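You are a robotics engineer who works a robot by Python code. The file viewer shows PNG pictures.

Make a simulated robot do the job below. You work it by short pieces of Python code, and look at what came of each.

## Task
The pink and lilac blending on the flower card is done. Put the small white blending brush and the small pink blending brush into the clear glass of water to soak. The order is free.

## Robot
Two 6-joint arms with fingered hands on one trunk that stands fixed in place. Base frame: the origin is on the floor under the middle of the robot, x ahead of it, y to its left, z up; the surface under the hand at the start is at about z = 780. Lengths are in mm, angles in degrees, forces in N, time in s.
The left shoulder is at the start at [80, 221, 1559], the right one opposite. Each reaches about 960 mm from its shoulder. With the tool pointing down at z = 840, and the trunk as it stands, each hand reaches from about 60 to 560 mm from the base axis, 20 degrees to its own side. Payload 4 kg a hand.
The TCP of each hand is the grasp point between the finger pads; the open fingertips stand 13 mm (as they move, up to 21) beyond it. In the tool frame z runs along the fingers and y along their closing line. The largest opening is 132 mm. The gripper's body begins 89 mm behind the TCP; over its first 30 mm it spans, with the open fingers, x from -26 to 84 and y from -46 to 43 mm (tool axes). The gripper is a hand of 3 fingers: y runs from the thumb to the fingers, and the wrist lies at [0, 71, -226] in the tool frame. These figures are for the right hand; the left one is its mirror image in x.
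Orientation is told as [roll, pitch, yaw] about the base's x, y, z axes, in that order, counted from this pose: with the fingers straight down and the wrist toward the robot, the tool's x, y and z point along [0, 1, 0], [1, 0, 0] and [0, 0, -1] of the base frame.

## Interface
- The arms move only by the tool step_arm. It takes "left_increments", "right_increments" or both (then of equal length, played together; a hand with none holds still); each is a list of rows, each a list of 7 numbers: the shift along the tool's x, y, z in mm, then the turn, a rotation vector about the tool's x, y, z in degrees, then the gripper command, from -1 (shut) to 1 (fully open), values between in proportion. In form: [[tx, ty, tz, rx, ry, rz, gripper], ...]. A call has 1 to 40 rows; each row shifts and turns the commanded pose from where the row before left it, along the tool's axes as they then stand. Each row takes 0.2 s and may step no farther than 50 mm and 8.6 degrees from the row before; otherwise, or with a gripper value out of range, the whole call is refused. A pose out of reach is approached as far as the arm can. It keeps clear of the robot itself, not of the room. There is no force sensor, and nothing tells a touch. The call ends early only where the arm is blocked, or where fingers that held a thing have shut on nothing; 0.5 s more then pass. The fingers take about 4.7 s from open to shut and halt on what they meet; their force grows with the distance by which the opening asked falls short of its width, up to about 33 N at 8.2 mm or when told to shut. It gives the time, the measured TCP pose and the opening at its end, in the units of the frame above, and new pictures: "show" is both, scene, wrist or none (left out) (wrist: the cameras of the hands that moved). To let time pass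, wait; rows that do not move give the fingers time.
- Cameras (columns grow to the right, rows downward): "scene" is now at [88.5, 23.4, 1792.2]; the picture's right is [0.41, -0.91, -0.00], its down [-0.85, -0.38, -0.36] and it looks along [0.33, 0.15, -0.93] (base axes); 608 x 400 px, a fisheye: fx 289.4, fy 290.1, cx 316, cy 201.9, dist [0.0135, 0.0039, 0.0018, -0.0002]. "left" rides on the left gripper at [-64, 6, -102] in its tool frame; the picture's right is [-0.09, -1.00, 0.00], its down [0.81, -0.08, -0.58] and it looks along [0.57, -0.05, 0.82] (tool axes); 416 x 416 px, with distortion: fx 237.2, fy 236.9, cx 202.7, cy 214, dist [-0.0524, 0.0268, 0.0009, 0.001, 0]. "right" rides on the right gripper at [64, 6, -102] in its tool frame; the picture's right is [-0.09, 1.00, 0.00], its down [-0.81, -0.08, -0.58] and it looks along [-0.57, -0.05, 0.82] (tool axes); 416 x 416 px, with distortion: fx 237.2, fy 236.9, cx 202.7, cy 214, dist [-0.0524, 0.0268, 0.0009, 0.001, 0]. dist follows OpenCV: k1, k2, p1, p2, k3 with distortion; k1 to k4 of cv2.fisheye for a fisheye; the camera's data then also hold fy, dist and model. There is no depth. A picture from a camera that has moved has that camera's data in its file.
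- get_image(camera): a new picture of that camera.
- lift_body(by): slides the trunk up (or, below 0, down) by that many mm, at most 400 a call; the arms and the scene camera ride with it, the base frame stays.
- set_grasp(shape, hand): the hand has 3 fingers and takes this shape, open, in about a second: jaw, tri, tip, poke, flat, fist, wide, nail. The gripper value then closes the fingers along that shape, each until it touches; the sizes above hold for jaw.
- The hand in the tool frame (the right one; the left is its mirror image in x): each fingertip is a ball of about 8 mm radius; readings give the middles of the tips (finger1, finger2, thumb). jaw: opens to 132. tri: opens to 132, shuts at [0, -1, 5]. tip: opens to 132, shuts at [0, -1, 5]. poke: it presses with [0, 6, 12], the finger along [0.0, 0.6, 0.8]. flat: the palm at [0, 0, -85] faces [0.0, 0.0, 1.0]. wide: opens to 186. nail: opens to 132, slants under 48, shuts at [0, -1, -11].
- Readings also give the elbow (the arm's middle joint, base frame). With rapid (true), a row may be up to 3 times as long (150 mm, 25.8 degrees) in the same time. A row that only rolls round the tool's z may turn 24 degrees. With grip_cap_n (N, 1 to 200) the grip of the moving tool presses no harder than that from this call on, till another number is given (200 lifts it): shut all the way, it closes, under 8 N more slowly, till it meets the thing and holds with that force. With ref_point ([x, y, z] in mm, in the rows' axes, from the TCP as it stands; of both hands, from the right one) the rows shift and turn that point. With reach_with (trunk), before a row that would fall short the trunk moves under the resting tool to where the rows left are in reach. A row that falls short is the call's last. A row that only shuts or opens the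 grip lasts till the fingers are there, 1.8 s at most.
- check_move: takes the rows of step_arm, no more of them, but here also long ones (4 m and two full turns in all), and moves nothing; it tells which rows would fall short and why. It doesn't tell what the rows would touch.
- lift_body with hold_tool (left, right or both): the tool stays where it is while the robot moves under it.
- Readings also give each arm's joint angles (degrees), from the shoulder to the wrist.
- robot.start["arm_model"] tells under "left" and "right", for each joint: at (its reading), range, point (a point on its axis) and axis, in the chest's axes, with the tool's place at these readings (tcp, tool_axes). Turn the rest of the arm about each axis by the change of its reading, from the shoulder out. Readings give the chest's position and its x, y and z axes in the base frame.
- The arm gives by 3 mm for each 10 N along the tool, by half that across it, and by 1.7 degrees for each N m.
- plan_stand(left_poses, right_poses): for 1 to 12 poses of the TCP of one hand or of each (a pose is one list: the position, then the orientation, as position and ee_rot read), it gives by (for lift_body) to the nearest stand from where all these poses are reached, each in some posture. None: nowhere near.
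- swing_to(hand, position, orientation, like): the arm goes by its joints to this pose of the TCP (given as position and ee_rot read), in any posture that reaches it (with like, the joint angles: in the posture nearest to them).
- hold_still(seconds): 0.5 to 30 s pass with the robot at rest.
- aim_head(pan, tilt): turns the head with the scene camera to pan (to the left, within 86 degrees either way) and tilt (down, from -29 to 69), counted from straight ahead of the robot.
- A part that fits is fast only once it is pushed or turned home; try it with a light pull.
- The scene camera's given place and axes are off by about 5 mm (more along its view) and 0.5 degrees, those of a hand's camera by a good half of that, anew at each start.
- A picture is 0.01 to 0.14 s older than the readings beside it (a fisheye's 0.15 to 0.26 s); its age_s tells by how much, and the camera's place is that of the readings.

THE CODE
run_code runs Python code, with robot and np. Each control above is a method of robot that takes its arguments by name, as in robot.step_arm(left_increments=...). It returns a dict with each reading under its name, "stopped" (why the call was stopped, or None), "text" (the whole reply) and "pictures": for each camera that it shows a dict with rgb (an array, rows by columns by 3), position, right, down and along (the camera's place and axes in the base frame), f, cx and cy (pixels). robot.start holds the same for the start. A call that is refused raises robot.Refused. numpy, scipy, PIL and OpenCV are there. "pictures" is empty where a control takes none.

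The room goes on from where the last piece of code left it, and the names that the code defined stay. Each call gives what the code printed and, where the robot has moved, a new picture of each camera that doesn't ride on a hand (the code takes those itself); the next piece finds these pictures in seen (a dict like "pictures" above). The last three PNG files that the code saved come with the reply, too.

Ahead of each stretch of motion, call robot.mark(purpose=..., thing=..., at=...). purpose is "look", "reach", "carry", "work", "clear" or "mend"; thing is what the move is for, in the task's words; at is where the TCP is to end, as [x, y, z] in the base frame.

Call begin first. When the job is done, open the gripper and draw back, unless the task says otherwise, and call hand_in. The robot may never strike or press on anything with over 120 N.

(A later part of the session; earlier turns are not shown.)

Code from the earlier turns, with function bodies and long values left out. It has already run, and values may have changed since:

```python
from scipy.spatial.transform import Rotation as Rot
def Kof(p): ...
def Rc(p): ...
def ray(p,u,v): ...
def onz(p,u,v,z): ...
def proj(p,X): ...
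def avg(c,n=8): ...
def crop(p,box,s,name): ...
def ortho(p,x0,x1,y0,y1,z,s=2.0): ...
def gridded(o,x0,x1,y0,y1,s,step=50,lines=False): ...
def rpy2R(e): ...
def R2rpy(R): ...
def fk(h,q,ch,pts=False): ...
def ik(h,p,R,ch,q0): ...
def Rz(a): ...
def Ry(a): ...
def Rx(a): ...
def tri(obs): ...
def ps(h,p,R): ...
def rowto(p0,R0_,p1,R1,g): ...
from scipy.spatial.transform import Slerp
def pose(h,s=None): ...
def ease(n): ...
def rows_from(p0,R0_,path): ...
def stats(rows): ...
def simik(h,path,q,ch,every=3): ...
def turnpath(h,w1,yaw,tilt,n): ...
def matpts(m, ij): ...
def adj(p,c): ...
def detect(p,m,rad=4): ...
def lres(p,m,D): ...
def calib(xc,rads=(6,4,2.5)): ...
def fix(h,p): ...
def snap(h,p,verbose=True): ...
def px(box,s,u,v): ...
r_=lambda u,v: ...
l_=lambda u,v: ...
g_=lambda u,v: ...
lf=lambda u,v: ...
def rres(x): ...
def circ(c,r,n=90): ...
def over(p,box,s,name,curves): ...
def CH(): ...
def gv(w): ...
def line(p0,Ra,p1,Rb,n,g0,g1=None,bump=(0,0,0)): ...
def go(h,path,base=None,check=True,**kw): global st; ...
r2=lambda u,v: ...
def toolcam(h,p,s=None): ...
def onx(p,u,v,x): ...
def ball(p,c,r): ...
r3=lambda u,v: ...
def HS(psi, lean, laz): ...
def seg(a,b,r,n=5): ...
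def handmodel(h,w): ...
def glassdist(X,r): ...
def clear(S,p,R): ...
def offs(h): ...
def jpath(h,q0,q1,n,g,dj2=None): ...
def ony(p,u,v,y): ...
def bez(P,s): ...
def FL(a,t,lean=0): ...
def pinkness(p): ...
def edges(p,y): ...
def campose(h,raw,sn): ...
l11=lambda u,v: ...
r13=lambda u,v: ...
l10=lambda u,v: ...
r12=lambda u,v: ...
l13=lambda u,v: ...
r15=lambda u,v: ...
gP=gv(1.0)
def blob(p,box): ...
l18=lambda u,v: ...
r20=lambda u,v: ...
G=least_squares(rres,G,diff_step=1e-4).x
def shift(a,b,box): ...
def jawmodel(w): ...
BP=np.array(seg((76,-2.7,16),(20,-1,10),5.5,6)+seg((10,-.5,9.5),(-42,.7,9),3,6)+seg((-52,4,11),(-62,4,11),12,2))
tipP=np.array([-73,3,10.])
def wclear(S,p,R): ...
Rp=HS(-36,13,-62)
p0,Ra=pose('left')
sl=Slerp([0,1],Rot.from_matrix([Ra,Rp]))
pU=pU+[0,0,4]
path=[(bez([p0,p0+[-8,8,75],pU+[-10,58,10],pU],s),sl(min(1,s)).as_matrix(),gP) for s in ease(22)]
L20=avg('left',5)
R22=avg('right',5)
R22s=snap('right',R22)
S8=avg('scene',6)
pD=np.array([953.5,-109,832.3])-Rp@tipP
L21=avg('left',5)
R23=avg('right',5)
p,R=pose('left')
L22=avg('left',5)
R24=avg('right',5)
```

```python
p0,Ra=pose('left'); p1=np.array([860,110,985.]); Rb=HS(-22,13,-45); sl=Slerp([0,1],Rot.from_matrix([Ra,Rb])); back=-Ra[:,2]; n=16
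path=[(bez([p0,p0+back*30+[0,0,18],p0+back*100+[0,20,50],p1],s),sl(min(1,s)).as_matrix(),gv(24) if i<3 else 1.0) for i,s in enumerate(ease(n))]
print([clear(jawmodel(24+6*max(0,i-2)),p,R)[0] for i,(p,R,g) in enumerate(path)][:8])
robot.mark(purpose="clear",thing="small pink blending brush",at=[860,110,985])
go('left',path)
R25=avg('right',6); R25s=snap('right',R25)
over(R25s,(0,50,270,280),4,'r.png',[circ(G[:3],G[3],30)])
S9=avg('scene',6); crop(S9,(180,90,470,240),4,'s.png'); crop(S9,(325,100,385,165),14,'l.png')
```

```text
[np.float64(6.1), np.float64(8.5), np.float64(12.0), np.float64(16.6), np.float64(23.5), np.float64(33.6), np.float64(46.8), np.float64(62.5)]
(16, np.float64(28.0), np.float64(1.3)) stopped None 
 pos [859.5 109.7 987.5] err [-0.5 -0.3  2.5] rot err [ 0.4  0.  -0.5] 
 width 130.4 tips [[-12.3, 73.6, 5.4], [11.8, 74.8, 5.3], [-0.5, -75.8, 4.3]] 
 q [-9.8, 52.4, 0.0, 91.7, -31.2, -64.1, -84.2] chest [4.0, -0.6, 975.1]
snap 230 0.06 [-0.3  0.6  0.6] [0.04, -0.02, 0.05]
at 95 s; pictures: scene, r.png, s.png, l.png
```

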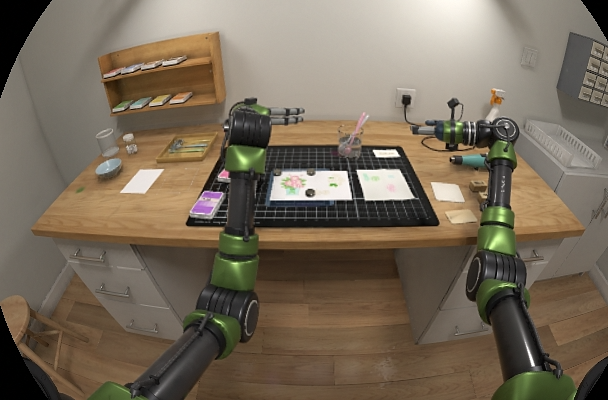

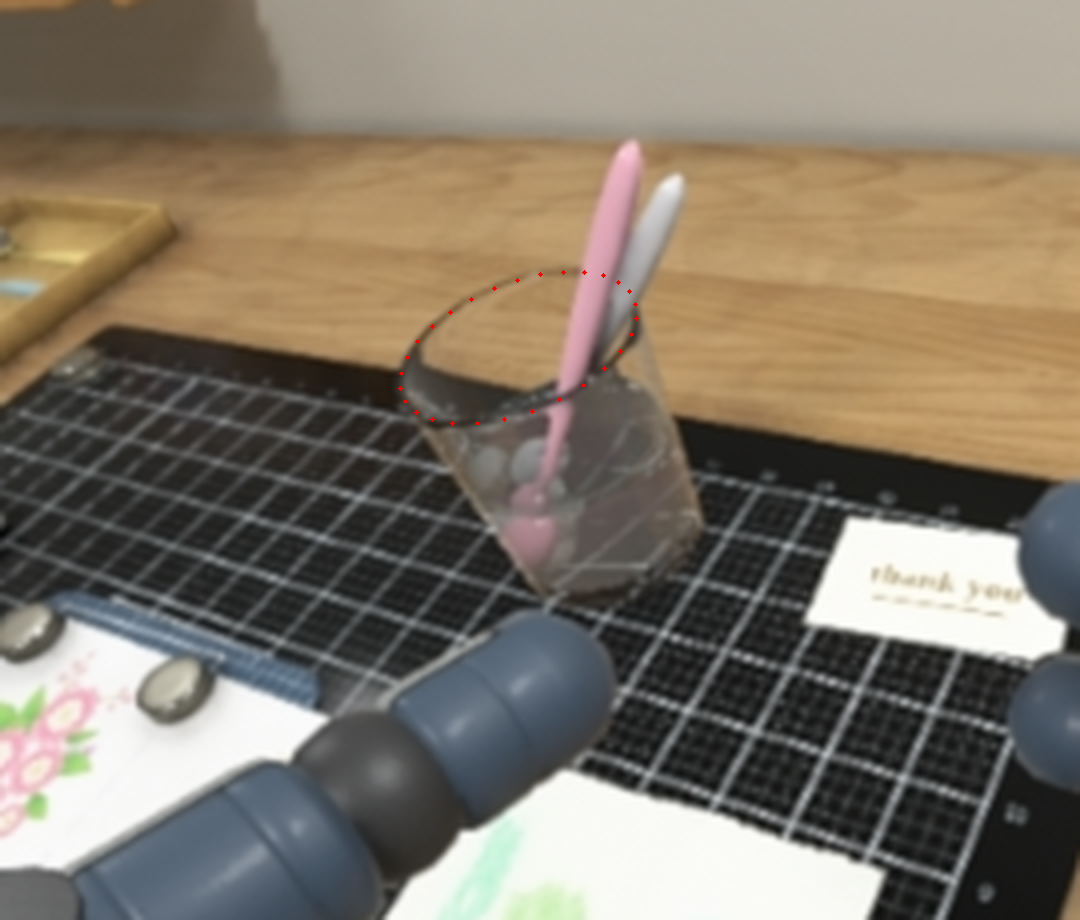

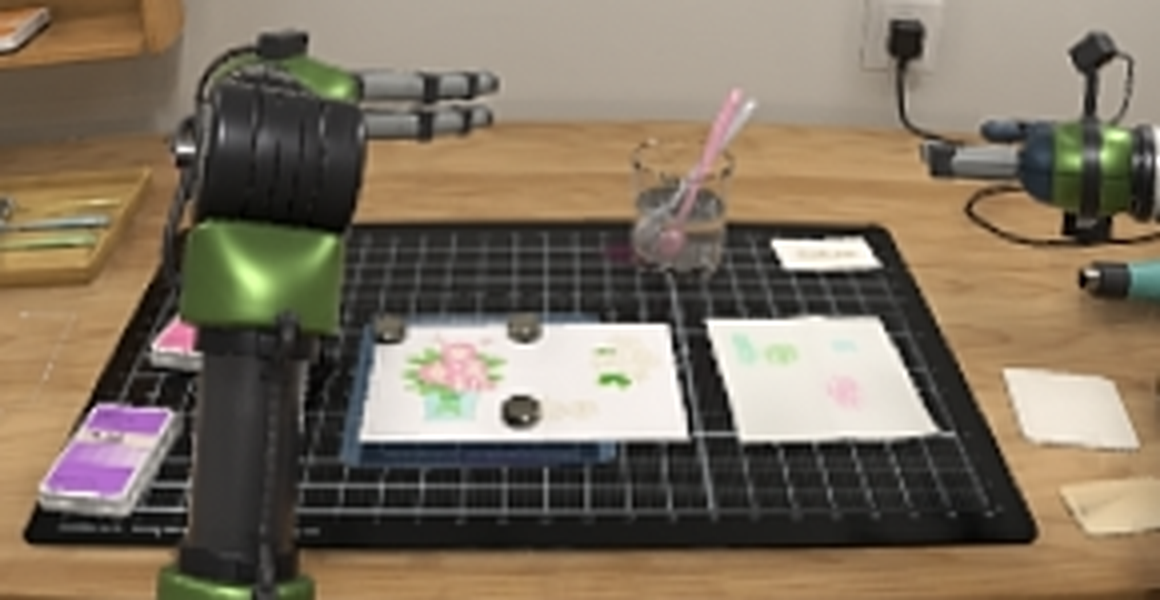

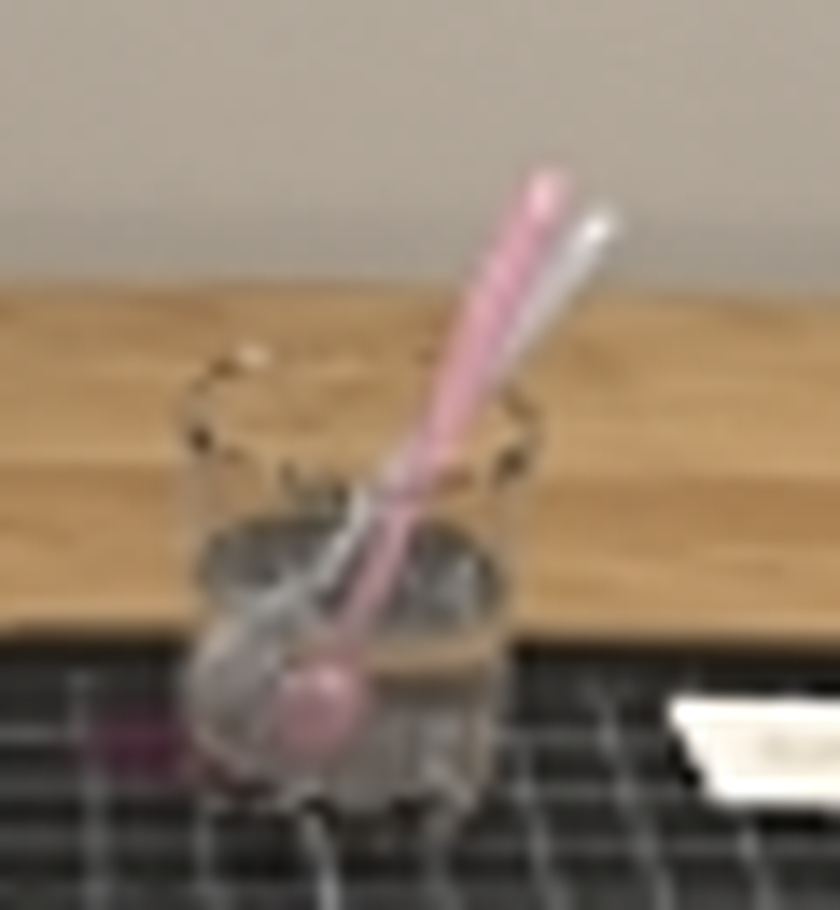

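Request:
hand_in()

```text
Handed in.
```

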